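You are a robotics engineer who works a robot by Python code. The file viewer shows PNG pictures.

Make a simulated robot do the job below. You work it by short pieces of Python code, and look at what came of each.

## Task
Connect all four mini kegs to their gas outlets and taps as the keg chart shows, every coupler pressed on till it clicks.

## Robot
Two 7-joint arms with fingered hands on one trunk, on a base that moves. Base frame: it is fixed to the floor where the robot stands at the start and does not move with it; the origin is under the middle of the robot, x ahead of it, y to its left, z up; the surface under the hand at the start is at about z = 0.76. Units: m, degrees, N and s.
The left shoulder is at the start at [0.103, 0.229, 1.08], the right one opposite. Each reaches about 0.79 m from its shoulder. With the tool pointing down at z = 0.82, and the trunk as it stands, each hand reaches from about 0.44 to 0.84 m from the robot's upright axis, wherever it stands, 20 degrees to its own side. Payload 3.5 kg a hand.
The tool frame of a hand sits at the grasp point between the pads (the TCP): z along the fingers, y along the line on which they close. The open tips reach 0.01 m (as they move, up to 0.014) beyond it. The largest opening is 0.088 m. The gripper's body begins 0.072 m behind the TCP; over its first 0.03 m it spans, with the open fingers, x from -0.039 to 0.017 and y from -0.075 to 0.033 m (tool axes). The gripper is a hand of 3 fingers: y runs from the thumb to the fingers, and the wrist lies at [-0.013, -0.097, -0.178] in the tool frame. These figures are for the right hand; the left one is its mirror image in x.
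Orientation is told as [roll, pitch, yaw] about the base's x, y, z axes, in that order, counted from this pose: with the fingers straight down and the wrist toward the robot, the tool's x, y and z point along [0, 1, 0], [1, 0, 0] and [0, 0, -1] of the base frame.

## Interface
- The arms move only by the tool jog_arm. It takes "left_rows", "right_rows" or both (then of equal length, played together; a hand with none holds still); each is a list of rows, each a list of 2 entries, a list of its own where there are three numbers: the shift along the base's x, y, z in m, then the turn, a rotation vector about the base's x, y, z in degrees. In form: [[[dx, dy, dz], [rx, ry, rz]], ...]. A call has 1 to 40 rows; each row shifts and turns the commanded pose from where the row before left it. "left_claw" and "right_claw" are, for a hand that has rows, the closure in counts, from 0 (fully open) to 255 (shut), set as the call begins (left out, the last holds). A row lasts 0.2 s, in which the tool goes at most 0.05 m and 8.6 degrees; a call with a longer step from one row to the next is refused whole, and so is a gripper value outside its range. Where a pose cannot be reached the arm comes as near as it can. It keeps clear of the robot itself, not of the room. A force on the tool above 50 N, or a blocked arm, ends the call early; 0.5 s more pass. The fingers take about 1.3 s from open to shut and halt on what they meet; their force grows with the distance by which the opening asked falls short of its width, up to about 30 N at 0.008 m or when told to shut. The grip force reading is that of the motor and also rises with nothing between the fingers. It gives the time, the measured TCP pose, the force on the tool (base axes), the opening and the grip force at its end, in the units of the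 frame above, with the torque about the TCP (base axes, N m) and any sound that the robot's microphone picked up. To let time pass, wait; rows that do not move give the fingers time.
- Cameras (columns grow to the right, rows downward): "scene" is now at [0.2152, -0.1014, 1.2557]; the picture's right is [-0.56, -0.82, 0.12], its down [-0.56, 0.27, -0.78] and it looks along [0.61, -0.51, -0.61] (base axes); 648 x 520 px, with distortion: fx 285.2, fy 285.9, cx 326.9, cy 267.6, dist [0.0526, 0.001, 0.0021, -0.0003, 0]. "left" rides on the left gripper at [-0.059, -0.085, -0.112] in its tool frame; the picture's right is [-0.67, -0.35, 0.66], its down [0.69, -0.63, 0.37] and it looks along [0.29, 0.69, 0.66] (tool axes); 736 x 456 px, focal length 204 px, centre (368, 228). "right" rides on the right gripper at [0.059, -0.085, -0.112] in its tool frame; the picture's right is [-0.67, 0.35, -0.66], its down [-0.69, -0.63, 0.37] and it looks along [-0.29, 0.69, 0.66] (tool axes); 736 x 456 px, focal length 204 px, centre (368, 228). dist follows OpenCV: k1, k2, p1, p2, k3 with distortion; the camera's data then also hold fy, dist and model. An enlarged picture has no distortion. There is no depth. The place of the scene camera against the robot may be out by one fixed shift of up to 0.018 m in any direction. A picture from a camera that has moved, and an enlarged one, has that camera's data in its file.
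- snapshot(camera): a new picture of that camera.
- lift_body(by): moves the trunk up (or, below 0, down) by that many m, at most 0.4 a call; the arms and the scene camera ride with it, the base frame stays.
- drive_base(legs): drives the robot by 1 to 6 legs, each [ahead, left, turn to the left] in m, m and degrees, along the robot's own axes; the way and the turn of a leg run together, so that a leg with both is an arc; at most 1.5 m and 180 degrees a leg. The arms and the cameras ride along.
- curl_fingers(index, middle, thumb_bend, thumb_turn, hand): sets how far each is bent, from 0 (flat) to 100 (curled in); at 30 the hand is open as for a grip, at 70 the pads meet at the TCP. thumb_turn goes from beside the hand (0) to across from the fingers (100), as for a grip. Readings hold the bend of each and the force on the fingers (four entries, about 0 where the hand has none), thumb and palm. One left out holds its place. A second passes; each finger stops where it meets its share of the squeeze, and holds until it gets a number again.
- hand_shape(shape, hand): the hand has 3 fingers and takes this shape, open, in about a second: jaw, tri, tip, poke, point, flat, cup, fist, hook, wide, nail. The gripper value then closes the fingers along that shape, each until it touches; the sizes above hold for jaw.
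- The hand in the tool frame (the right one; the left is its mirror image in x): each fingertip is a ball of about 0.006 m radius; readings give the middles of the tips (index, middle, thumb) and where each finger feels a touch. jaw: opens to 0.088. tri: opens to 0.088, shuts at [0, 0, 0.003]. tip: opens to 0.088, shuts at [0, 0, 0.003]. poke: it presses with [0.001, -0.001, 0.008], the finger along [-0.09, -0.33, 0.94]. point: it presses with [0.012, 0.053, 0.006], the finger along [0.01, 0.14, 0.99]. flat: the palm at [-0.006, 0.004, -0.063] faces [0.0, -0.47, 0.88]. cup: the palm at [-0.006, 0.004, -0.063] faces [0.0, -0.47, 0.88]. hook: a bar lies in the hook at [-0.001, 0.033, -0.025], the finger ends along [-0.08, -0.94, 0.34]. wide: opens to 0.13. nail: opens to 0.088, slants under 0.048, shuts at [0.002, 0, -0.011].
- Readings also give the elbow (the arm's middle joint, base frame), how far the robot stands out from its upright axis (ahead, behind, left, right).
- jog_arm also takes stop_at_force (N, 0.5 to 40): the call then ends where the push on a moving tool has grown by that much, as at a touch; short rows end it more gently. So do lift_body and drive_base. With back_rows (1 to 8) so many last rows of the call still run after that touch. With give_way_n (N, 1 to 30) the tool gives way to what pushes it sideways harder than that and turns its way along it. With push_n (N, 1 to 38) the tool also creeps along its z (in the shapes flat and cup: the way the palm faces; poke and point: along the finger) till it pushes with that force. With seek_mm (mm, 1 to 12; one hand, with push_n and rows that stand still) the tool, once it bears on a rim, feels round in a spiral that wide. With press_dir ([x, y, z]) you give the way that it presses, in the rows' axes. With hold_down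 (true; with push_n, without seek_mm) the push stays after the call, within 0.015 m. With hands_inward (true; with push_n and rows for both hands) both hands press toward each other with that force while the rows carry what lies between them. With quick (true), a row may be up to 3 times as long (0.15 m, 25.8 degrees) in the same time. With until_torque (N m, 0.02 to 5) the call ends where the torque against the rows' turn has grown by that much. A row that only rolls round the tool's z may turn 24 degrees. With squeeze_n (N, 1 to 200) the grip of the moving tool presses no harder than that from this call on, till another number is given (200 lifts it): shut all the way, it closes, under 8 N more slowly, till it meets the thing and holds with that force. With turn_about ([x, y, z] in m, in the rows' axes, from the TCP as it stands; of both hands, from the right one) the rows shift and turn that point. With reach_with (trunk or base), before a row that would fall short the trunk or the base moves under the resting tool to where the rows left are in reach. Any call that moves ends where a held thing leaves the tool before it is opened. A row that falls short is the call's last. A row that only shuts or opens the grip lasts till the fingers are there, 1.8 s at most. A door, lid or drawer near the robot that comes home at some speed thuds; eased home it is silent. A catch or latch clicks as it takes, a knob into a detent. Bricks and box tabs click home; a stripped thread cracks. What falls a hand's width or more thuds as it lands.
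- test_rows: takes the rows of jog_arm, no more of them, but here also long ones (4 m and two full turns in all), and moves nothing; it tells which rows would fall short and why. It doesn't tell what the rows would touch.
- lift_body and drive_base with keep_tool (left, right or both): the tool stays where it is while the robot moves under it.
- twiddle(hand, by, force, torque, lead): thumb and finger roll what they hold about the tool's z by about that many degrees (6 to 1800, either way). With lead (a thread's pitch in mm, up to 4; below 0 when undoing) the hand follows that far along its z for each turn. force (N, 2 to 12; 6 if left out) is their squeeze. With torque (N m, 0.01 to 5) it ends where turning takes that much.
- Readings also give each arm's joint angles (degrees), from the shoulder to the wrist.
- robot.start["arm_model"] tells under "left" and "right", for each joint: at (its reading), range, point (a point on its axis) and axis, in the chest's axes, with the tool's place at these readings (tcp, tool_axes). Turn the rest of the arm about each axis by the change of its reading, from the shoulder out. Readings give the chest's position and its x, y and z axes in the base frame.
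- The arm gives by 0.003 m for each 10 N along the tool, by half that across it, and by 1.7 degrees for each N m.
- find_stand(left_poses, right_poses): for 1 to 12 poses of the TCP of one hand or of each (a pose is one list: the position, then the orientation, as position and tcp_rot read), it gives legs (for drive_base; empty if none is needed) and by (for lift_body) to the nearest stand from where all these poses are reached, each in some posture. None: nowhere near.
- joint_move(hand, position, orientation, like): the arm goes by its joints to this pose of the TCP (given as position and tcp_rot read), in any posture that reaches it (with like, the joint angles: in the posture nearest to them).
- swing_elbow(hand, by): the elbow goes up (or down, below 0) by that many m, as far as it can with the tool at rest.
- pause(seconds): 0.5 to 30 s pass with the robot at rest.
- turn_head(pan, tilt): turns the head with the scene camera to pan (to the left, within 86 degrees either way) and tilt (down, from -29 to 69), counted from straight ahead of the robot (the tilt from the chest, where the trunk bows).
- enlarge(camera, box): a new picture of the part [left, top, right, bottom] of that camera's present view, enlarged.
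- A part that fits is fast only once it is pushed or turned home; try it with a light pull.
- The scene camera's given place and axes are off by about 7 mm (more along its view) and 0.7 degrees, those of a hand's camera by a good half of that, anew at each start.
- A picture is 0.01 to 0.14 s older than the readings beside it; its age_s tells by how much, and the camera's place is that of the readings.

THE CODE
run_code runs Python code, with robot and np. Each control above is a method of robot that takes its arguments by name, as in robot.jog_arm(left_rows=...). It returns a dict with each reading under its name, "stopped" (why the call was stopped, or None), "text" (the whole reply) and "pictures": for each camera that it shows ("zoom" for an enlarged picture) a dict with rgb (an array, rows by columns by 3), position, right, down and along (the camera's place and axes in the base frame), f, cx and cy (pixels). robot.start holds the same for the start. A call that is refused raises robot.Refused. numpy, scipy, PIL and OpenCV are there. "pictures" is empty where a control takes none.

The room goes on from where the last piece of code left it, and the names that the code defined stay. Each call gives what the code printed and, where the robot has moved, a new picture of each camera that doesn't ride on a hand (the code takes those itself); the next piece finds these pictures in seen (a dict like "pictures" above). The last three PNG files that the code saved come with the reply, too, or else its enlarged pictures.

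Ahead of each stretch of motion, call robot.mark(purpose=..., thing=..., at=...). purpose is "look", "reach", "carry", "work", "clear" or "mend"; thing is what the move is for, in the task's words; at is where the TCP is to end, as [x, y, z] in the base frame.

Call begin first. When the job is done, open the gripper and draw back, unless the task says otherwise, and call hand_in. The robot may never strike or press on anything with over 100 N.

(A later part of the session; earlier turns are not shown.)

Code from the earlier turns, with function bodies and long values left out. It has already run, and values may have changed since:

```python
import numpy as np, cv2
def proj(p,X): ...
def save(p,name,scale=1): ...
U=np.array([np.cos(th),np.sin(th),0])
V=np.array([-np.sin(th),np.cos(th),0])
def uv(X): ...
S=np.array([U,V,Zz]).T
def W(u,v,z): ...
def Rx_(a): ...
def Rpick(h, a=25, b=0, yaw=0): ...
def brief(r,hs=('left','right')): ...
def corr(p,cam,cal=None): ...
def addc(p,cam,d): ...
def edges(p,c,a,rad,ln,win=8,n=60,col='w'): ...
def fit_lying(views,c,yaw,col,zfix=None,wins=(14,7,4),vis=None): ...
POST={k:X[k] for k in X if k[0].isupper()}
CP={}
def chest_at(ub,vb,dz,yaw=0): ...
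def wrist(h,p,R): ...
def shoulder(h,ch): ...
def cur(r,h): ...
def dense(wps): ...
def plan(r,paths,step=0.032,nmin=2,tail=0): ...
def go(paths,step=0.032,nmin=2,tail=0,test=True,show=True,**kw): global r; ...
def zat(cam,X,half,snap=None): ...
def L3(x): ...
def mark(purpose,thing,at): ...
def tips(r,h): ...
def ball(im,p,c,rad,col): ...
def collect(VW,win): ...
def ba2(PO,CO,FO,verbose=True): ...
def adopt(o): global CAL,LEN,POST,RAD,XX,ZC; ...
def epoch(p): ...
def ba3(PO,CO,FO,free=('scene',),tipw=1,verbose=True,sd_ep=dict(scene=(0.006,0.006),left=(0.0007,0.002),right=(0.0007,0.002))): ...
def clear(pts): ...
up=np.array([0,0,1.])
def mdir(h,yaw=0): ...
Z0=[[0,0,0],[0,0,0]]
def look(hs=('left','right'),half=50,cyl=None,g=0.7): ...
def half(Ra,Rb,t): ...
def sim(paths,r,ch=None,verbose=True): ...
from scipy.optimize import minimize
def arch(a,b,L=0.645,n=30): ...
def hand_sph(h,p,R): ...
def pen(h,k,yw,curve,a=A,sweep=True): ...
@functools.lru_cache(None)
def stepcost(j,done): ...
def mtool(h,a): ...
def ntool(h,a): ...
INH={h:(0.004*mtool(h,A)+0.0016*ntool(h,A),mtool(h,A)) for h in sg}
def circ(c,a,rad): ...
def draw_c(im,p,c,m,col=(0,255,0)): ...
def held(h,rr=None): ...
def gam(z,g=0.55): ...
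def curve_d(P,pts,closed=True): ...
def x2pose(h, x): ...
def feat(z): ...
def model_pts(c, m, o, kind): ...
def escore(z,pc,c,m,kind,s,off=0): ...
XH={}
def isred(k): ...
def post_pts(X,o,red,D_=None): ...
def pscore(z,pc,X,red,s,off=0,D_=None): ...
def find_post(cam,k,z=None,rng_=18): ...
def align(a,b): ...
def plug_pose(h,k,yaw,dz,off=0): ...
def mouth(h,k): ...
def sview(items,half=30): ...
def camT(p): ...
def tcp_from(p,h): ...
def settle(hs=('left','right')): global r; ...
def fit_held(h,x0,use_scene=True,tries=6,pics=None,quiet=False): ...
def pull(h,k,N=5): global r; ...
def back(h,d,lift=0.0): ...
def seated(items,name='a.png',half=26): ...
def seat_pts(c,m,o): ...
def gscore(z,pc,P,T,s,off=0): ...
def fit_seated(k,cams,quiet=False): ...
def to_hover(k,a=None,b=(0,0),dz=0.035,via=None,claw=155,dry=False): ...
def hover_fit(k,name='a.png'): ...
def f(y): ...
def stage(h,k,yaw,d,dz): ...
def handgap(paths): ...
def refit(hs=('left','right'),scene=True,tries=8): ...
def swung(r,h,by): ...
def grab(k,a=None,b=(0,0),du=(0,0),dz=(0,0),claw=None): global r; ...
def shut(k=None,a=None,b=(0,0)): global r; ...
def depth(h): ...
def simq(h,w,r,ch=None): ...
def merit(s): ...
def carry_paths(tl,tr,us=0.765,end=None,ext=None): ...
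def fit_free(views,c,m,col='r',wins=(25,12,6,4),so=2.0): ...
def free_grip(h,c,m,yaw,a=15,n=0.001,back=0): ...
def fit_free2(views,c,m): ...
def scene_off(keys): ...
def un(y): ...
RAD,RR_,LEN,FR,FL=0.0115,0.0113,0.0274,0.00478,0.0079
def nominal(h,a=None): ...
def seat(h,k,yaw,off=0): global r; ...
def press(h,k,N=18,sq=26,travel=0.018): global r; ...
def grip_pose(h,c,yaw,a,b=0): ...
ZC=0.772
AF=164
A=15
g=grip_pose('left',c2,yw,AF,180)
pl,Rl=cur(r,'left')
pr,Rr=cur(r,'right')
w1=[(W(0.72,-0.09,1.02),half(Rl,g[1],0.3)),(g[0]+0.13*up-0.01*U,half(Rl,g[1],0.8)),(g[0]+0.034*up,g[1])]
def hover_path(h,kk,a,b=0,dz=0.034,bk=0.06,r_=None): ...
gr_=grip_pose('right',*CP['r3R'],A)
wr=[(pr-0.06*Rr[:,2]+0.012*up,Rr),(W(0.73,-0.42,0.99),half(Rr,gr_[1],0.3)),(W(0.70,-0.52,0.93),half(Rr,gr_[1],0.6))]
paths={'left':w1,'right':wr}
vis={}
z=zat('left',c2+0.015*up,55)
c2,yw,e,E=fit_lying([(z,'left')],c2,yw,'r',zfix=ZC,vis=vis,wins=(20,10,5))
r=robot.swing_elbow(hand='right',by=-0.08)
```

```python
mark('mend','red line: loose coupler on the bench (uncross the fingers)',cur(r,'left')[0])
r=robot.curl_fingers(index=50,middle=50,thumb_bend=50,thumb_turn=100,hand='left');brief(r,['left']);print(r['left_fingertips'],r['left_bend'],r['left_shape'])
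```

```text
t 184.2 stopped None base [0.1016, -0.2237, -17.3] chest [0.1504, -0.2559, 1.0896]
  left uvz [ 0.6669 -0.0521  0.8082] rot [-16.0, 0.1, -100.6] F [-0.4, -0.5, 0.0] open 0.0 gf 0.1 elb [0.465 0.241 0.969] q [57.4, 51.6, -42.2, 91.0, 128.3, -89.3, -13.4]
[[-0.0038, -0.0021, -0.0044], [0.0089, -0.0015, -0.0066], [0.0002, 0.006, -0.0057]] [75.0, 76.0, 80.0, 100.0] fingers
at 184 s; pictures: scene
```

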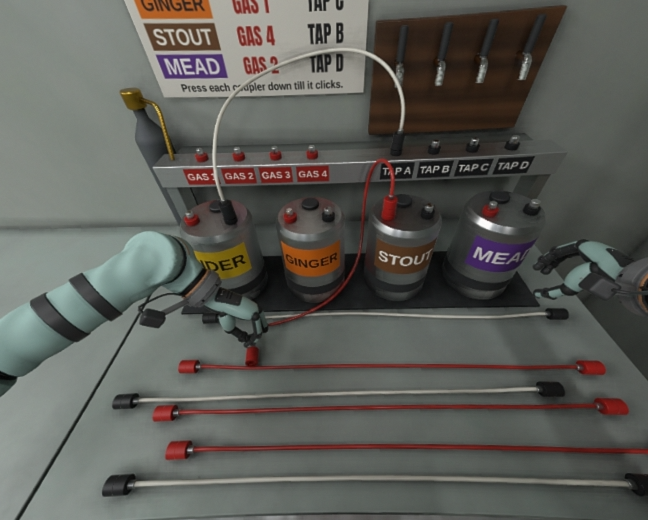

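```python
print(r['text'])
save(gam(zat('left',cur(r,'left')[0],45),0.45),'a.png');save(gam(zat('scene',cur(r,'left')[0]+0.015*up,30),0.55),'b.png')
```

```text
t: 184.2
left_position: [0.6212, -0.2481, 0.8082]
left_tcp_rot: [-16.0, 0.1, -100.6]
left_ft_force: [-0.4, -0.5, 0.0]
left_mean force: [0.14, 0.07, 0.05]
left_moment: [0.0, -0.02, 0.01]
left_opening: 0.0
left_finger_force: 0.1
left_shape: fingers
left_bend: [75.0, 76.0, 80.0, 100.0]
left_finger forces: [0.0, 0.1, 0.0, 0.1, 0.1, 0.0]
left_fingertips: [[-0.0038, -0.0021, -0.0044], [0.0089, -0.0015, -0.0066], [0.0002, 0.006, -0.0057]]
left_joint angles: [57.4, 51.6, -42.2, 91.0, 128.3, -89.3, -13.4]
left_elbow: [0.5152, 0.0919, 0.9693]
right_position: [0.5151, -0.7059, 0.9288]
right_tcp_rot: [22.7, -13.2, -41.5]
right_ft_force: [0.1, 0.7, -1.2]
right_mean force: [-0.29, 0.05, -0.05]
right_moment: [-0.01, 0.02, 0.0]
right_opening: 0.0333
right_finger_force: 0.0
right_shape: jaw
right_bend: [54.0, 55.0, 54.0, 100.0]
right_finger forces: [0.0, 0.0, 0.1, 0.0, 0.0, 0.1]
right_fingertips: [[0.0049, 0.024, 0.0037], [-0.0096, 0.0231, 0.003], [0.0015, -0.0237, 0.0027]]
right_joint angles: [29.7, 26.7, 20.2, 130.6, 63.9, -118.0, 75.2]
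right_elbow: [0.1898, -0.6339, 0.8352]
trunk travel left (down, up): [-0.169, 0.286]
robot x, y, heading: [0.1016, -0.2237, -17.3]
stands out: [0.609, 0.258, 0.483, 0.445]
chest position: [0.1504, -0.2559, 1.0896]
chest axes: [[0.9297, -0.2864, -0.2316], [0.2978, 0.9545, 0.015], [0.2167, -0.0829, 0.9727]]
head pan, tilt: [-0.1, 31.9]
at 184 s; pictures: a.png, b.png
```

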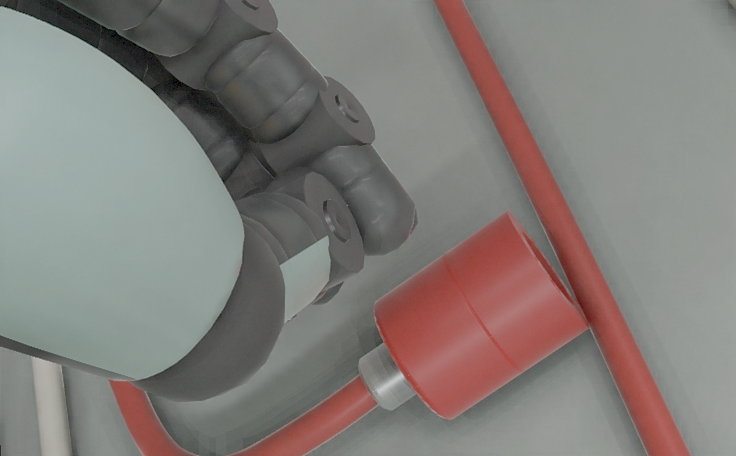

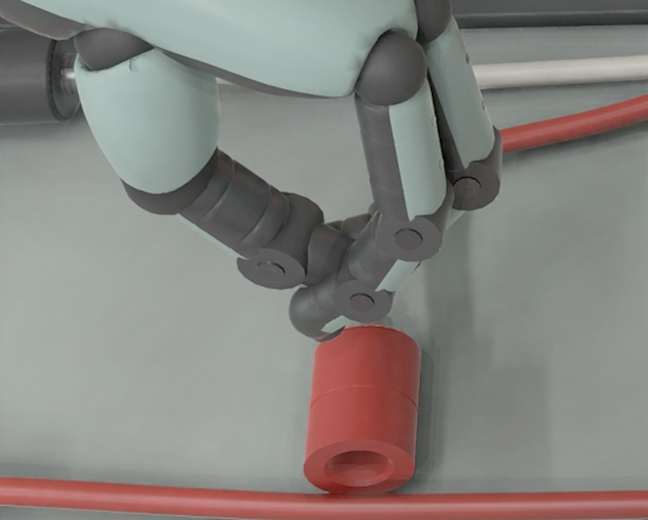

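```python
r=robot.hand_shape(shape='jaw',hand='left');brief(r,['left']);print(r['left_fingertips'],r['left_bend'],r['left_shape'])
```

```text
t 185.1 stopped None base [0.1016, -0.2237, -17.3] chest [0.1504, -0.2559, 1.0896]
  left uvz [ 0.6669 -0.0521  0.8082] rot [-16.0, 0.1, -100.6] F [0.2, 0.1, -0.8] open 0.0112 gf 0.2 elb [0.465 0.241 0.969] q [57.4, 51.6, -42.2, 91.0, 128.3, -89.3, -13.4]
[[-0.0063, 0.0263, 0.0061], [0.0098, 0.0202, 0.0028], [0.0013, -0.0119, 0.0035]] [50.0, 58.0, 68.0, 100.0] jaw
at 185 s; pictures: scene
```

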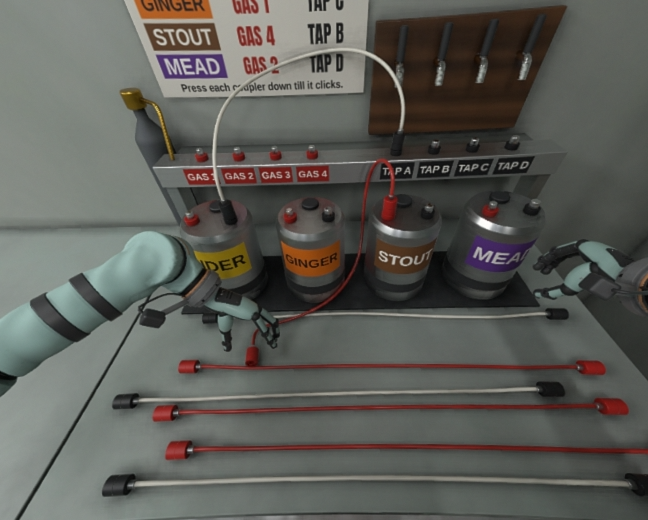

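```python
settle(['left'])
R=Rpick('left',AF,180,yw);g=(c2-0.0015*mdir('left',yw)+0.0016*up,R)
mark('mend','red line: grip the loose coupler',g[0])
go({'left':[g]},step=0.008,tail=2,left_claw=155);settle(['left']);print(S.T@(cur(r,'left')[0]-g[0])*1000,r['left_fingertips'],r['left_finger forces'])
look(['left'],cyl={'left':(c2,mdir('left',yw))})
```

```text
t 187.8 stopped None base [0.1016, -0.2237, -17.3] chest [0.1505, -0.2549, 1.089]
  left uvz [ 0.6647 -0.05    0.7731] rot [-15.8, -0.3, -99.3] F [-0.8, 0.8, 2.9] open 0.0343 gf 0.1 elb [0.458 0.235 0.951] q [54.0, 49.5, -42.3, 88.8, 124.2, -86.3, -17.0]
   err left [ 0.3  1.5 -0.5] 0.4
   out [0.606, 0.258, 0.479, 0.445] {}
[ 0.2781  2.2168 -1.5612] [[-0.005, 0.0229, 0.0035], [0.0088, 0.0219, 0.0036], [-0.0002, -0.024, 0.0018]] [0.0, 2.6, 0.0, 0.0, 0.0, 0.0]
at 189 s; pictures: scene, a.png
```

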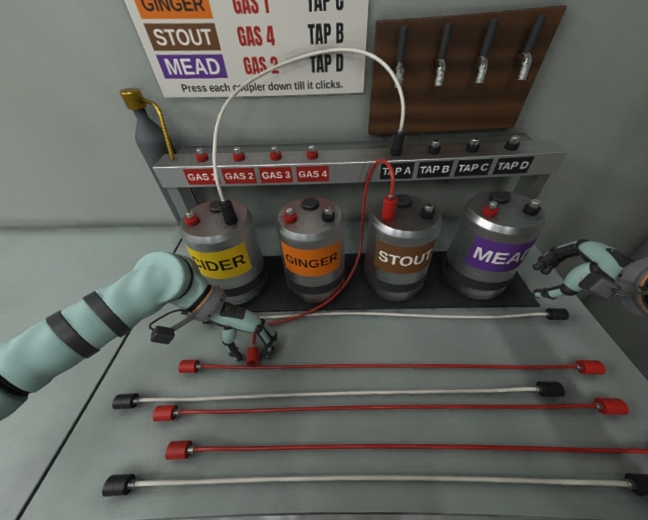

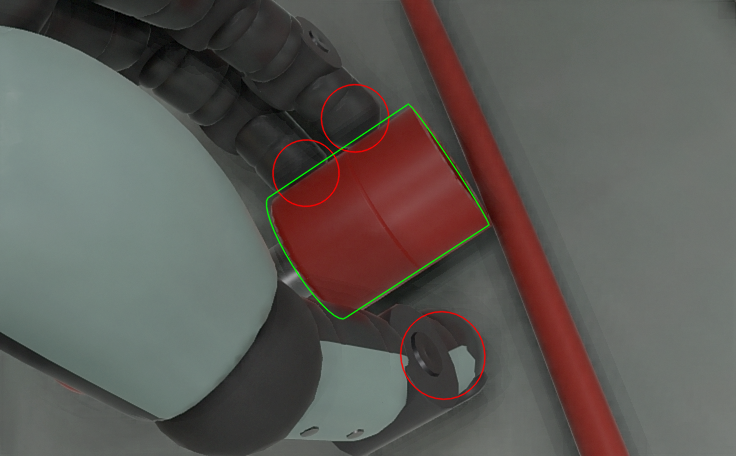

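```python
r=robot.jog_arm(left_rows=[[L3(0.0012*up-0.001*V),[0,0,0]]]+[Z0]*4,left_claw=255,squeeze_n=12);brief(r,['left']);settle(['left'])
_mp=model_pts if '_mp' not in globals() else _mp
FLIP={'on':False}
def model_pts(c,m,o,kind):
    if not(FLIP['on'] and kind=='hand'): return _mp(c,m,o,kind)
    d=o-c;e1=d-(d@m)*m;D=np.linalg.norm(e1);e1/=D;e2=np.cross(m,e1);P=[];T=[]
    def ring(cc,rad,ang):
        ang=np.radians(ang);P.append(cc+rad*(np.outer(np.cos(ang),e1)+np.outer(np.sin(ang),e2)));T.append(np.outer(-np.sin(ang),e1)+np.outer(np.cos(ang),e2))
    a=np.arccos(RAD/D);ts=np.linspace(-0.012,0.012,14)
    for s in (1,-1): P.append(c+np.outer(ts,m)+RAD*(np.cos(a)*e1+s*np.sin(a)*e2));T.append(np.tile(m,(len(ts),1)))
    ring(c+m*LEN/2,RAD,np.linspace(-70,70,14));ring(c-m*LEN/2,RR_,np.linspace(-70,70,12))
    if (d-m*LEN/2)@m>0.004: ring(c+m*LEN/2,RAD,np.linspace(110,250,14))
    return np.vstack(P),np.vstack(T)
FLIP['on']=True
XH['left']=np.r_[0.0015*mtool('left',AF),AF,0];refit(['left'],scene=True,tries=6);depth('left')
```

```text
t 190.1 stopped None base [0.1016, -0.2237, -17.3] chest [0.1497, -0.2548, 1.0897]
  left uvz [ 0.6634 -0.0515  0.774 ] rot [-15.8, -0.2, -99.2] F [-0.6, 0.8, -0.4] open 0.0181 gf 12.2 elb [0.459 0.231 0.946] q [54.2, 49.3, -42.5, 88.9, 124.0, -86.2, -16.6]
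left in hand mm [-2.7 -0.6  0.4] tilt [165.3   1.7] off [9. 4.] score -65.1 tipdist [14.9 16.1 16.2] along [ 4.3 -9.8 -3.2]
     mouths [(np.float64(-65.1), [-16.0, -0.2, 3.9], [165.0, 2.0]), (np.float64(-65.0), [-16.0, -0.2, 3.9], [165.0, 2.0]), (np.float64(-65.0), [-16.0, -0.2, 3.8], [165.0, 2.0])]
     [6.4, 3.5, 0.0, 0.1, 9.9, 0.1]
    left tips beyond the axis, mm (index, middle, thumb) [1.4 6.1 1.9]
at 190 s; pictures: scene, l.png
```

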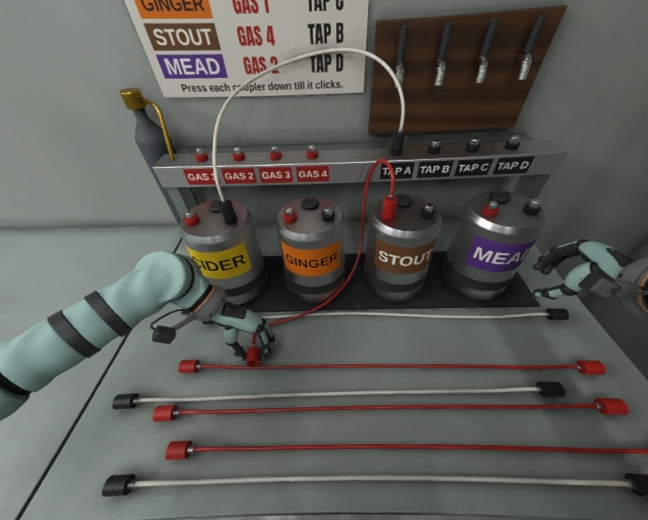

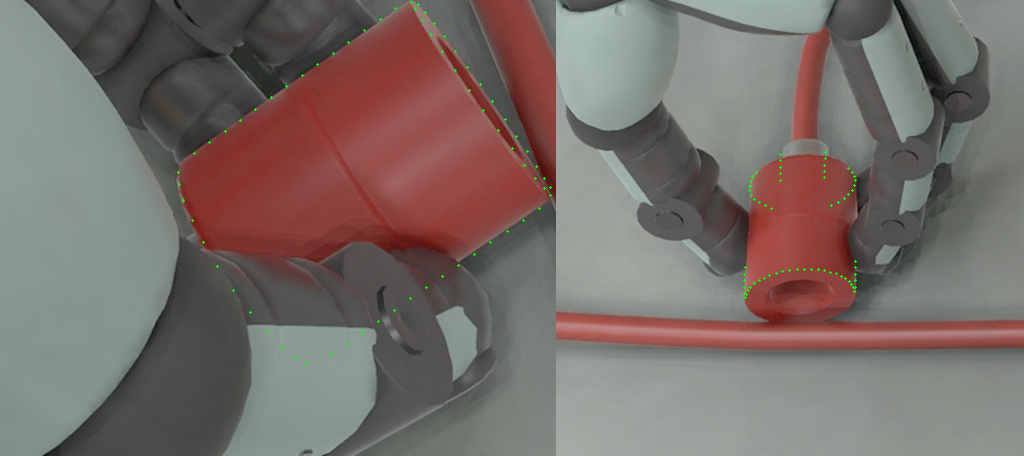

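```python
YF=180-8
pl,Rl=cur(r,'left');hv=plug_pose('left','G4',YF,0.012);st=stage('left','G4',YF,0.2,0.06)
w=[(pl+0.06*up,half(Rl,hv[1],0.05)),(W(0.70,-0.11,0.97),half(Rl,hv[1],0.5)),(W(0.78,-0.18,1.11),hv[1]),(hv[0]+W(-0.03,-0.005,0.02),hv[1]),hv]
paths={'left':w};sim(paths,r);handgap(paths)
mark('carry','red line coupler to GAS 4',hv[0])
go(paths,step=0.03,tail=1);settle(['left']);refit(['left'],scene=False,tries=4);depth('left');print(mouth('left','G4'))
look(['left'])
```

```text
left 28 maxerr 0.0001 min table 0.186 min rack 0.676 qend [ 91.  32. -50.  64.  51. -36. -41.] q6 min -88.0
every row is in reach
left fingertips at the last pose, as now bent (base frame): [[0.88, -0.466, 1.054], [0.884, -0.467, 1.068], [0.885, -0.437, 1.06]]
hand gap 0.256 keg gap 0.036
t 197.2 stopped None base [0.1016, -0.2237, -17.3] chest [0.1512, -0.2568, 1.0905]
  left uvz [ 0.9761 -0.1701  1.0601] rot [75.0, 1.5, -99.0] F [0.1, -0.3, -1.2] open 0.0165 gf 12.2 elb [0.561 0.097 1.068] q [90.3, 32.4, -50.4, 63.8, 50.1, -35.4, -39.9]
   err left [-0.3 -1.7 -0.6] 0.5
   out [0.827, 0.258, 0.343, 0.445] {}
left in hand mm [-2.6 -0.5 -0.6] tilt [167.3   1.1] off [11.  1.] score -38.0 tipdist [13.3 16.2 16.4] along [ 3.8 -9.8 -2.8]
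     mouths [(np.float64(-38.0), [-16.0, -0.2, 2.4], [167.0, 1.0]), (np.float64(-37.7), [-16.1, -0.4, 2.2], [167.0, 1.0]), (np.float64(-37.7), [-16.1, -0.4, 2.2], [167.0, 1.0])]
     [5.6, 4.5, 0.0, 0.0, 10.4, 0.0]
    left tips beyond the axis, mm (index, middle, thumb) [3.  6.7 2.8]
(array([-3.4,  1.2, 12.9]), array([-2.3,  0.2]))
at 197 s; pictures: scene, l.png, a.png
```

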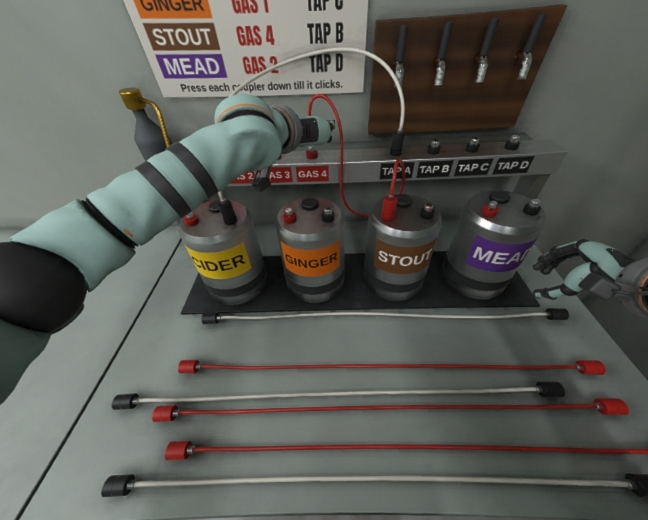

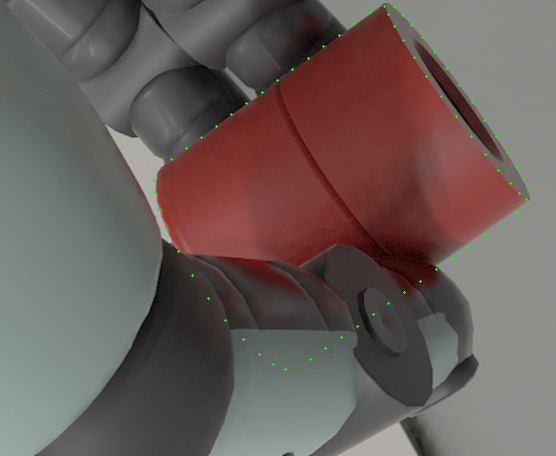

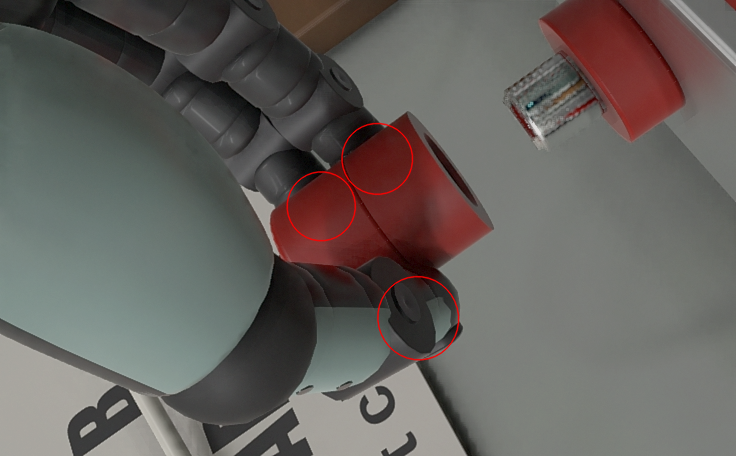

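```python
for i in range(3):
    o=find_post('left','G4');print(o['off'].round(1),round(o['score']),(S.T@o['e']*1000).round(1),uv(tcp_from(o['z'],'left')[0]))
save(o['im'],'p.png');settle(['left'])
mark('work','red line coupler onto GAS 4',plug_pose('left','G4',YF,-0.010)[0])
zz=seat('left','G4',YF,off=o['e']*[1,1,0])
refit(['left'],scene=False,tries=4);depth('left');print(mouth('left','G4'));look(['left'])
```

```text
[ 2.3 -1.7] 34 [-0.   0.  -0.3] [ 0.9745 -0.167   1.0613]
[ 2.3 -1.7] 34 [-0.  -0.  -0.3] [ 0.9745 -0.167   1.0613]
[ 2.4 -1.7] 34 [-0.   0.  -0.3] [ 0.9745 -0.167   1.0613]
seat G4 stopped in row 8 (left hand): the force on the too None F [0.4, 0.2, 2.0] [5.3, 4.9, 0.0, 0.0, 10.9, 0.1] mouth (array([ 0.1, -2.3, -1.8]), array([-0.3,  0.2]))
left in hand mm [-1.3 -0.8 -0.8] tilt [167.8  -2.5] off [6. 2.] score -34.3 tipdist [13.8 15.9 15.9] along [ 4.2 -9.5 -1.3]
     mouths [(np.float64(-34.3), [-14.7, -1.4, 2.1], [168.0, -3.0]), (np.float64(-31.5), [-14.2, -0.7, 2.8], [167.0, -1.0]), (np.float64(-30.0), [-14.4, -1.2, 2.2], [166.0, -1.0])]
     [5.3, 4.9, 0.0, 0.0, 10.9, 0.1]
    left tips beyond the axis, mm (index, middle, thumb) [2.9 6.5 3.4]
(array([-0. , -1.2, -0.5]), array([-1.2,  3.8]))
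at 199 s; pictures: scene, p.png, l.png, a.png
```

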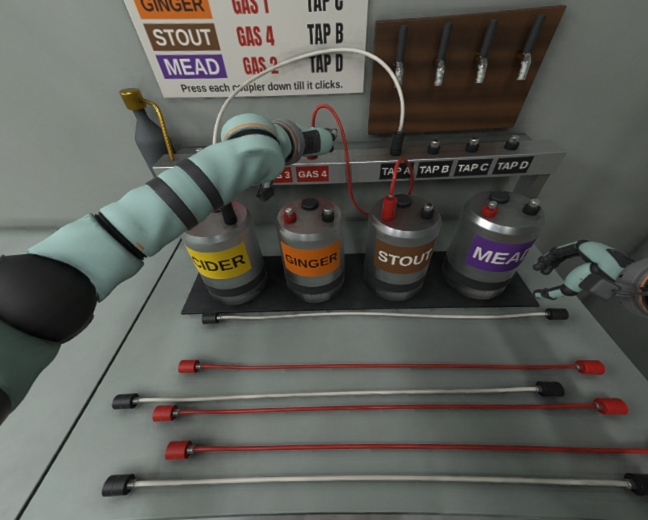

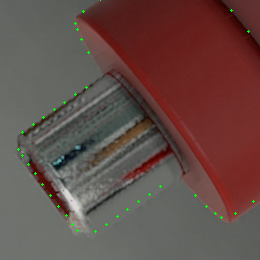

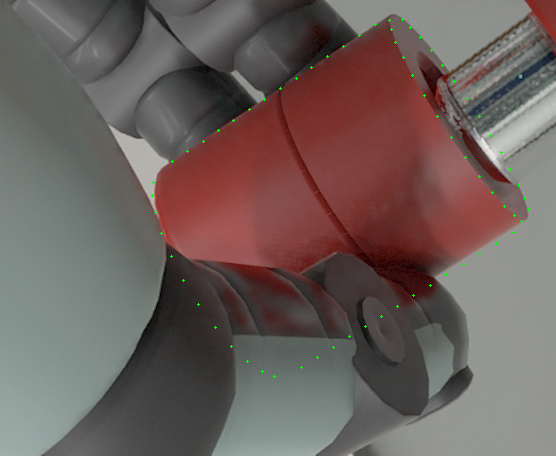

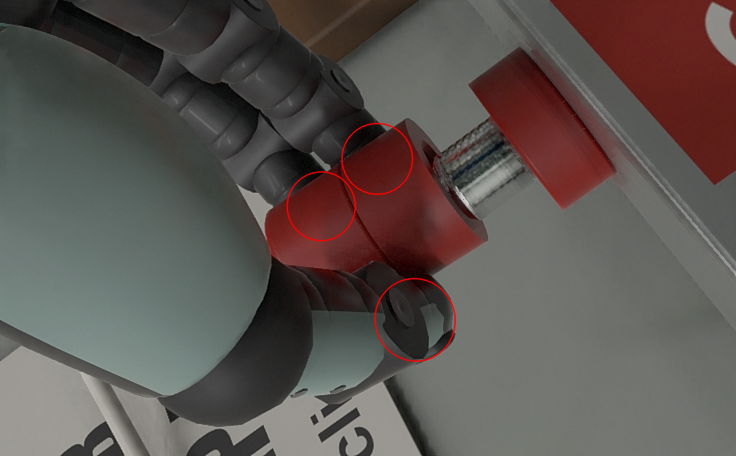

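```python
d=W(-0.0006,0.0016,0)
r=robot.jog_arm(left_rows=[[L3(d+0.0004*up),[0,0,0]],[[0,0,-0.002],[0,0,0]],[[0,0,-0.002],[0,0,0]],[[0,0,-0.001],[0,0,0]],Z0],stop_at_force=4)
print(r['stopped'],r['left_ft_force']);settle(['left']);print(mouth('left','G4'))
save(gam(zat('left',POST['G4'],30),0.6),'a.png')
```

```text
stopped in row 4 (left hand): the force on the tool changed by as much as was asked; the commanded pose now lies on the row's line, as far along as the tool got [2.0, -0.3, 3.3]
(array([-1.4, -0.8,  0.4]), array([-1.1,  3.7]))
at 201 s; pictures: scene, a.png
```

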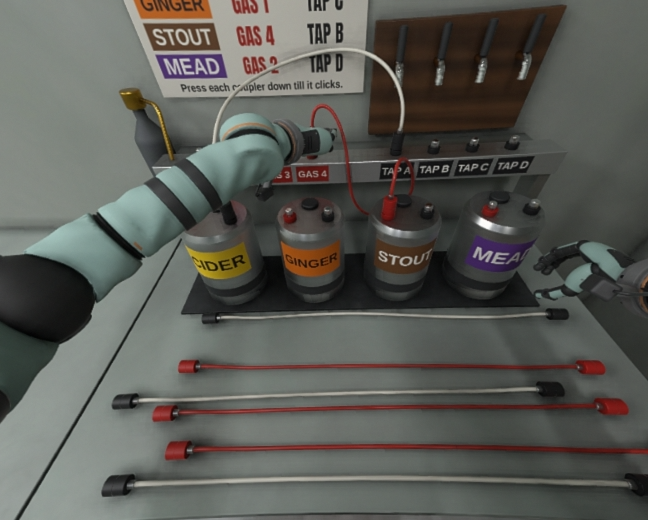

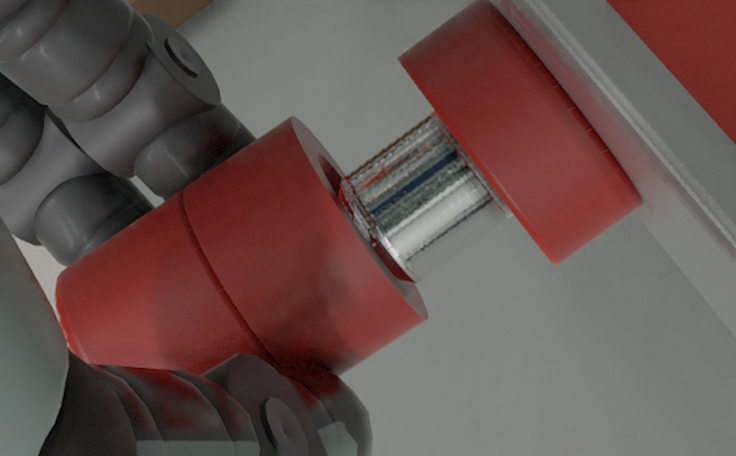

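```python
d=W(0.0012,0.0016,0)
r=robot.jog_arm(left_rows=[[L3(d*0.5+0.001*up),[0,0,0]],[L3(d*0.5),[0,0,0]],Z0,[[0,0,-0.002],[0,0,0]],[[0,0,-0.002],[0,0,0]],[[0,0,-0.002],[0,0,0]],Z0],stop_at_force=5)
print(r['stopped'],r['left_ft_force']);settle(['left']);print(mouth('left','G4'))
save(gam(zat('left',POST['G4'],30),0.6),'a.png')
```

```text
stopped in row 7 (left hand): the force on the tool changed by as much as was asked; the commanded pose now lies on the row's line, as far along as the tool got [-1.5, -0.3, 0.3]
(array([ 1.5,  3.3, -5. ]), array([-1.3,  3.8]))
at 203 s; pictures: scene, a.png
```

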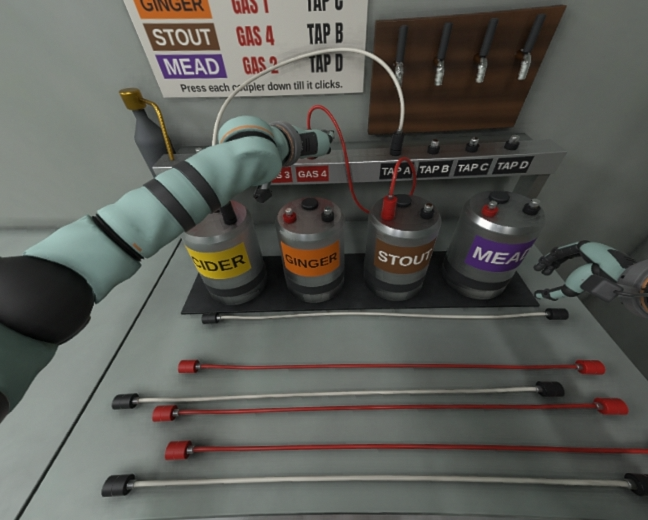

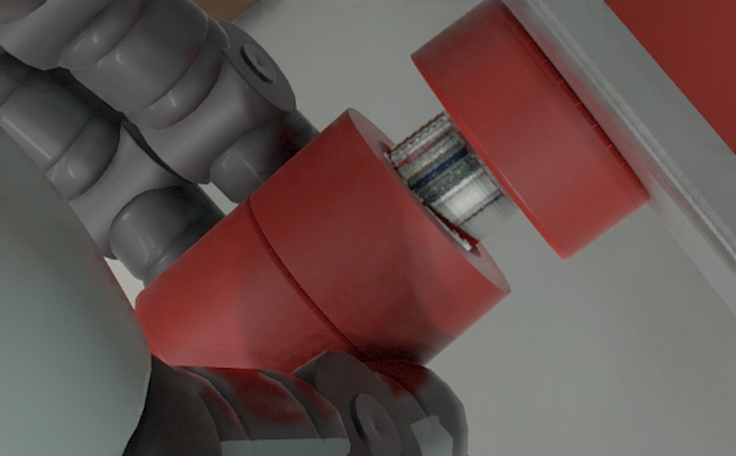

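```python
def press(h,k,N=20,sq=26,travel=0.018,lat=0):
    global r
    n=int(round(travel/0.003))
    r=robot.jog_arm(**{h+'_rows':[[L3(np.zeros(3)+lat),[0,0,0]]]+[[[0,0,-0.003],[0,0,0]]]*n+[Z0]},stop_at_force=N,squeeze_n=sq)
    print('press',k,r['stopped'] and r['stopped'][:60],'HEARD',r.get('heard'),'F',r[h+'_ft_force'],r[h+'_finger forces'],r[h+'_opening']);hd=r.get('heard');settle([h]);print('  mouth',mouth(h,k))
    return hd
def pull(h,k,N=5):
    global r
    f0=max(0,r[h+'_ft_force'][2]);z0=r[h+'_position'][2];n=4+int(f0/4.5)
    r=robot.jog_arm(**{h+'_rows':[[[0,0,0.002],[0,0,0]]]*n},stop_at_force=float(f0+N))
    print('pull:',r['stopped'] and r['stopped'][:60],r[h+'_ft_force'],'rose mm',round((r[h+'_position'][2]-z0)*1000,1),'heard',r.get('heard'));settle([h]);print('  mouth',mouth(h,k))
hd=press('left','G4',lat=W(-0.0005,-0.001,0),travel=0.015)
a1=gam(zat('left',POST['G4'],30),0.6)
if hd:
    mark('work','light pull on the coupler at GAS 4',cur(r,'left')[0]+0.003*up);pull('left','G4')
save(np.hstack([a1,gam(zat('left',POST['G4'],30),0.6)]),'a.png')
```

```text
press G4 None HEARD None F [3.6, -0.1, 15.5] [14.1, 10.3, 0.0, 0.0, 25.3, 0.1] 0.0144
  mouth (array([ -1.2,   0.1, -13.3]), array([-0.7,  3.6]))
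at 204 s; pictures: scene, a.png
```

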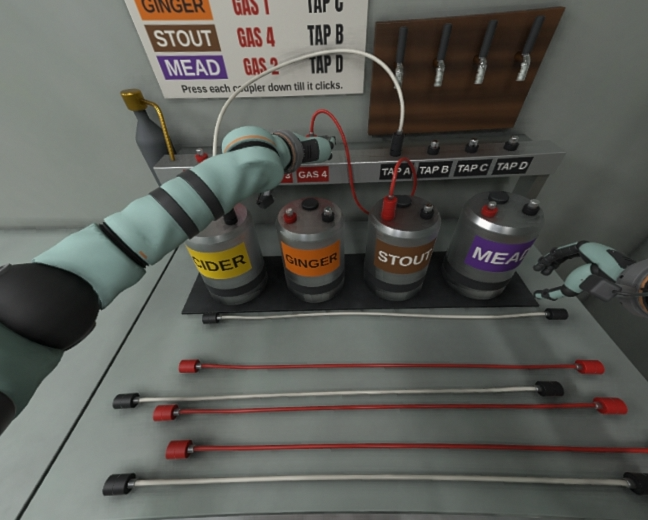

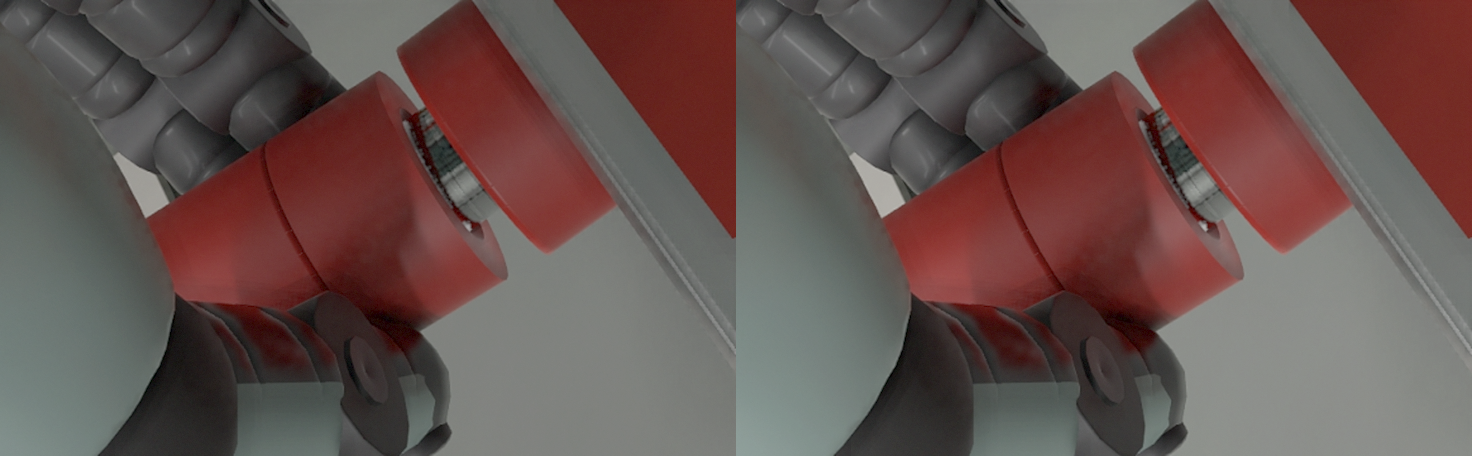

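```python
hd=press('left','G4',lat=W(0.0005,0.001,0),travel=0.009,N=12,sq=30)
a1=gam(zat('left',POST['G4'],30),0.6)
if hd:
    mark('work','light pull on the coupler at GAS 4',cur(r,'left')[0]+0.003*up);pull('left','G4')
save(np.hstack([a1,gam(zat('left',POST['G4'],30),0.6)]),'a.png')
```

```text
press G4 None HEARD None F [7.4, 0.2, 24.2] [17.3, 9.7, 0.0, 0.0, 30.6, 0.0] 0.0128
  mouth (array([ -0.8,   0.5, -17.4]), array([-0.5,  3.1]))
at 206 s; pictures: scene, a.png
```

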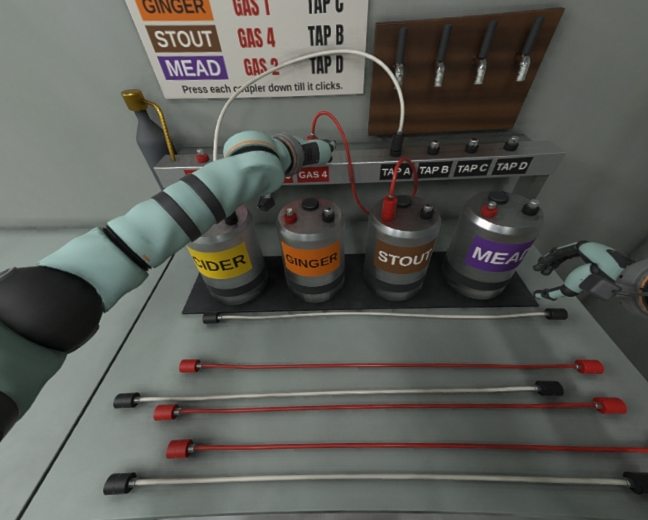

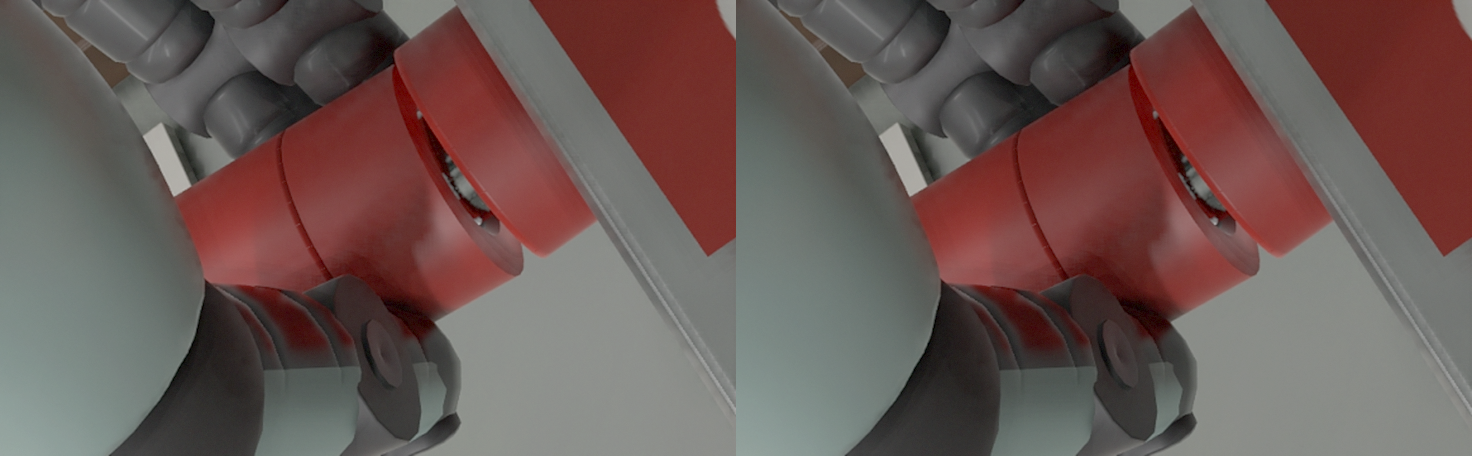

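```python
z=zat('left',POST['G4'],30);pc=corr(z,'left')
def un(y):
    m=-up+np.radians(y[3]*2)*U+np.radians(y[4]*2)*V;m/=np.linalg.norm(m);return POST['G4']+W(y[0]*.0005,y[1]*.0005,-0.010+y[2]*.001)-m*LEN/2,m
cost=lambda y,s:-gscore(z,pc,*model_pts(*un(y),pc['position'],'hand'),s)+0.1*(y[:2]**2).sum()
res=[];g=np.random.default_rng(0)
for t in range(8):
    y=np.r_[0,0,0,-2,4]+g.normal(size=5)*1.5*(t>0)
    for s in (6,3,1.5): o=minimize(cost,y,args=(s,),method='Nelder-Mead',options=dict(initial_simplex=np.vstack([y,y+np.eye(5)*s/6]),xatol=.02,fatol=.02));y=o.x
    res.append((o.fun,y))
res.sort(key=lambda a:a[0])
for f_,y in res[:4]: c,m=un(y);print(round(f_,1),(S.T@(c+m*LEN/2-POST['G4'])*1000).round(1),'top leans',(-2*y[3:]).round(1))
im=gam(z,0.6);c,m=un(res[0][1])
for a in np.vstack([proj(pc,model_pts(c,m,pc['position'],'hand')[0]),proj(pc,post_pts(POST['G4'],pc['position'],True)[0][24:])]): cv2.circle(im,tuple(np.round(a).astype(int)),1,(0,255,0),-1)
save(im,'a.png');print(r['left_fingertips'],r['left_touch'],r['left_moment'])
```

```text
-33.1 [  0.2  -0.1 -10.2] top leans [ 0.9 -6.9]
-32.8 [  0.5  -0.3 -10.1] top leans [ 0.6 -6.1]
-32.8 [  0.6  -0.3 -10.1] top leans [ 0.6 -6.2]
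-31.6 [ 0.5 -0.3 -9.1] top leans [-4.6 -3.8]
[[-0.0044, 0.0105, 0.0018], [0.0082, 0.0136, 0.0023], [0.0084, -0.0143, 0.0009]] [[-0.005, 0.0086, 0.0018], [0.0073, 0.0094, 0.0032], [0.0076, -0.0114, 0.0012]] [-0.2, 0.05, 0.04]
at 206 s; pictures: a.png
```

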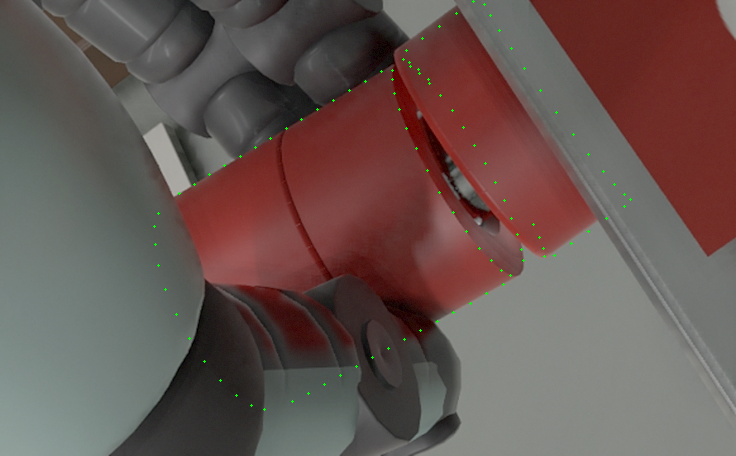

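```python
p,R=cur(r,'left');piv=POST['G4']-0.0102*up-p
rows=[[[0,0,-0.0005],L3(-2.7*U-0.4*V)]]*3+[Z0]*2
r=robot.jog_arm(left_rows=rows,turn_about=L3(piv));print(r['stopped'],'HEARD',r.get('heard'),r['left_ft_force'],r['left_moment'],r['left_fingertips'],r['left_finger forces']);hd=r.get('heard');settle(['left'])
save(gam(zat('left',POST['G4'],30),0.6),'a.png')
```

```text
None HEARD None [6.9, -4.9, 23.4] [-0.15, 0.05, 0.02] [[-0.0044, 0.0105, 0.0018], [0.0081, 0.0146, 0.0038], [0.0111, -0.013, 0.0007]] [17.4, 11.1, 0.0, 0.1, 27.6, 0.1]
at 207 s; pictures: scene, a.png
```

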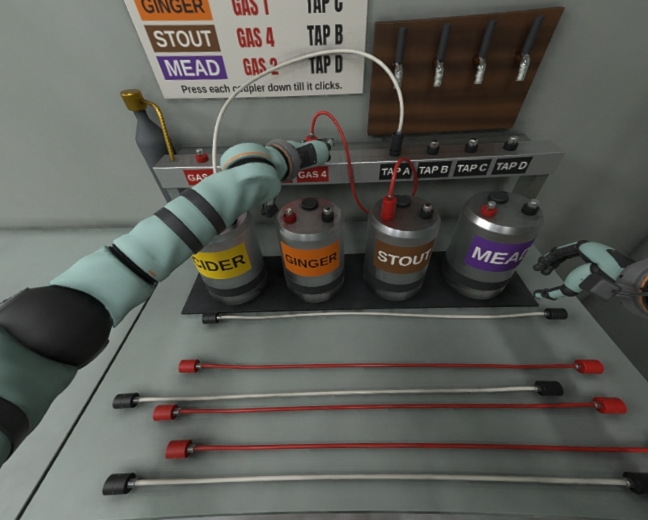

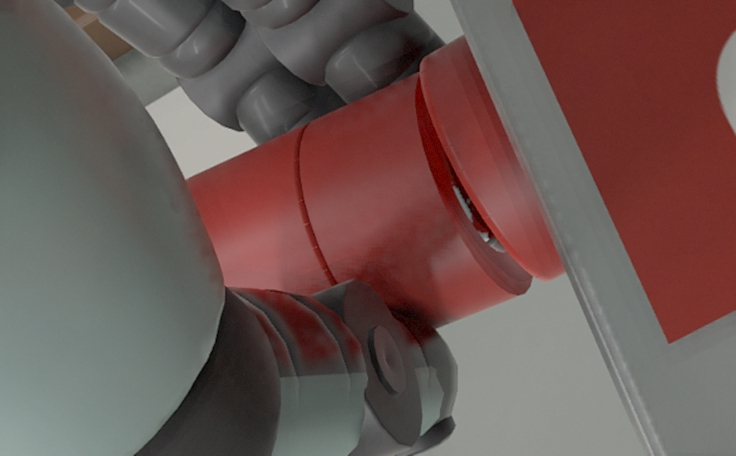

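```python
print(r['left_touch']);p,R=cur(r,'left');print([(S.T@(t-POST['G4'])*1000).round(1) for t in tips(r,'left')])
save(gam(zat('scene',POST['G4'],26),0.6),'s.png');save(gam(zat('left',POST['G4']+0.0*up,45),0.5),'a.png')
```

```text
[[-0.0048, 0.0091, 0.0025], [0.0085, 0.0122, 0.003], [0.0096, -0.0101, -0.0004]]
[array([  3.6, -11.1,  -8.2]), array([  8.5, -13.1,   4. ]), array([ 2.6, 14.2,  4. ])]
at 207 s; pictures: s.png, a.png
```

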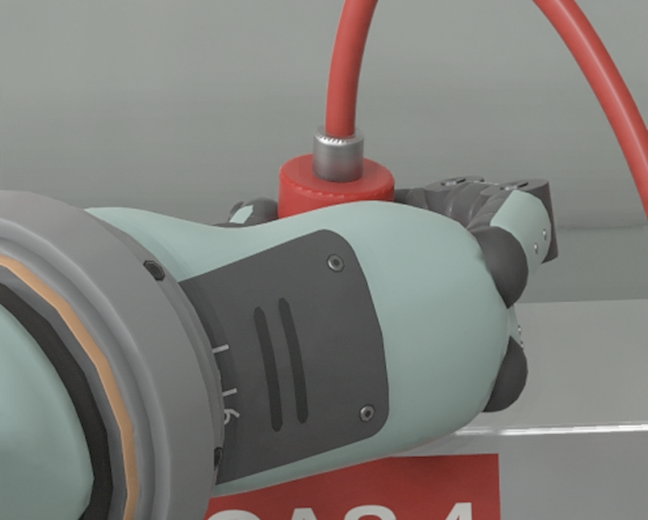

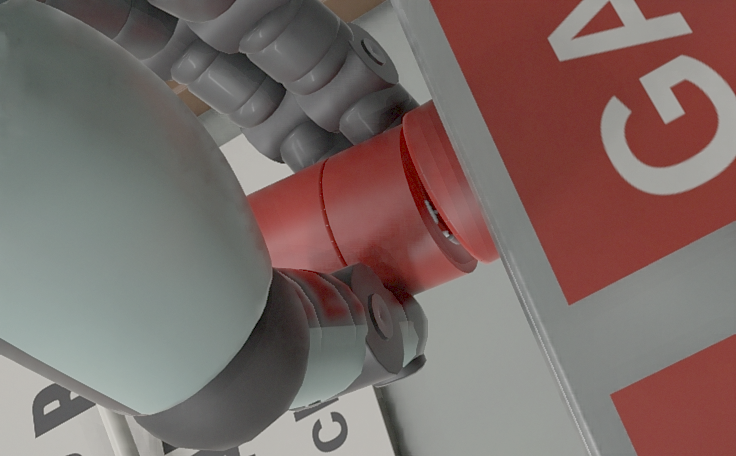

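```python
mark('mend','red line coupler on GAS 4: grip it higher',cur(r,'left')[0]+0.009*up)
r=robot.jog_arm(left_rows=[[[0,0,0.003],[0,0,0]],[[0,0,0.003],[0,0,0]],[[0,0,0.003],[0,0,0]]]+[Z0]*3,left_claw=160);brief(r,['left']);print(r.get('heard'));settle(['left'])
print([(S.T@(t-POST['G4'])*1000).round(1) for t in tips(r,'left')])
save(gam(zat('left',POST['G4'],30),0.6),'a.png')
```

```text
t 208.8 stopped None base [0.1017, -0.2237, -17.3] chest [0.151, -0.2569, 1.0893]
  left uvz [ 0.9788 -0.1648  1.026 ] rot [77.4, -7.0, -99.6] F [0.2, -0.1, 0.0] open 0.0353 gf 0.0 elb [0.551 0.099 1.015] q [81.2, 28.9, -42.7, 63.8, 36.9, -25.0, -38.8]
snap
[array([  7.5, -19.4,  -8.8]), array([ 10.3, -17. ,   4.6]), array([ 1.7, 27.2, -9.7])]
at 209 s; pictures: scene, a.png
```

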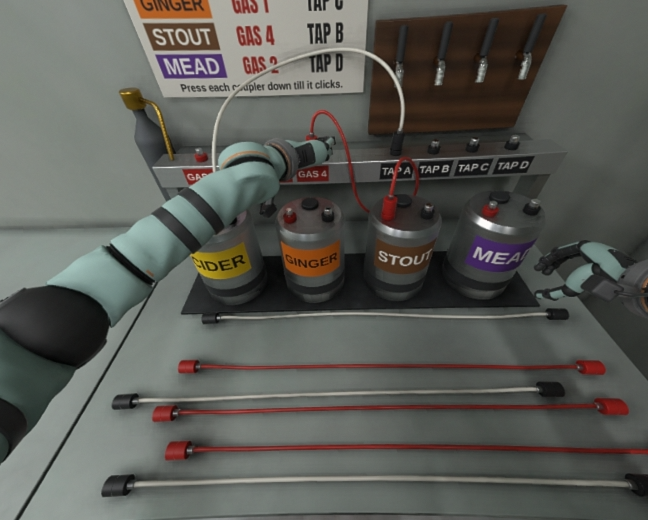

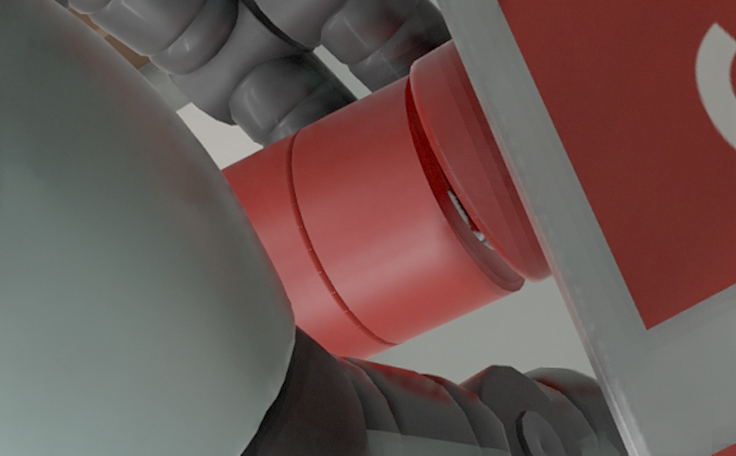

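```python
XH['left']=np.r_[0.002*mtool('left',167)+[0,0,0.0005],167,0];INH['left']=x2pose('left',XH['left'])
g=plug_pose('left','G4',YF,-0.011)
mark('work','light pull on the coupler at GAS 4',g[0])
go({'left':[g]},step=0.006,tail=1,show=False);settle(['left'])
r=robot.jog_arm(left_rows=[Z0]*3,left_claw=255,squeeze_n=22);print(r['left_ft_force'],r['left_finger forces'],r.get('heard'))
r=robot.jog_arm(left_rows=[[[0,0,-0.002],[0,0,0]]]*4+[Z0],stop_at_force=12);print(r['stopped'],r['left_ft_force'],r.get('heard'))
a1=gam(zat('left',POST['G4'],30),0.6)
pull('left','G4',N=6)
save(np.hstack([a1,gam(zat('left',POST['G4'],30),0.6)]),'a.png')
```

```text
[-1.4, -0.8, 0.3] [10.0, 4.5, 0.0, 0.1, 13.0, 0.0] None
stopped in row 5 (left hand): the force on the tool changed by as much as was asked; the commanded pose now lies on the row's line, as far along as the tool got [4.2, -1.2, 2.9] None
pull: None [-1.5, -0.5, -7.8] rose mm 2.8 heard None
  mouth (array([ 1.5,  0. , -8.3]), array([ 0.1, -0.2]))
at 216 s; pictures: scene, a.png
```

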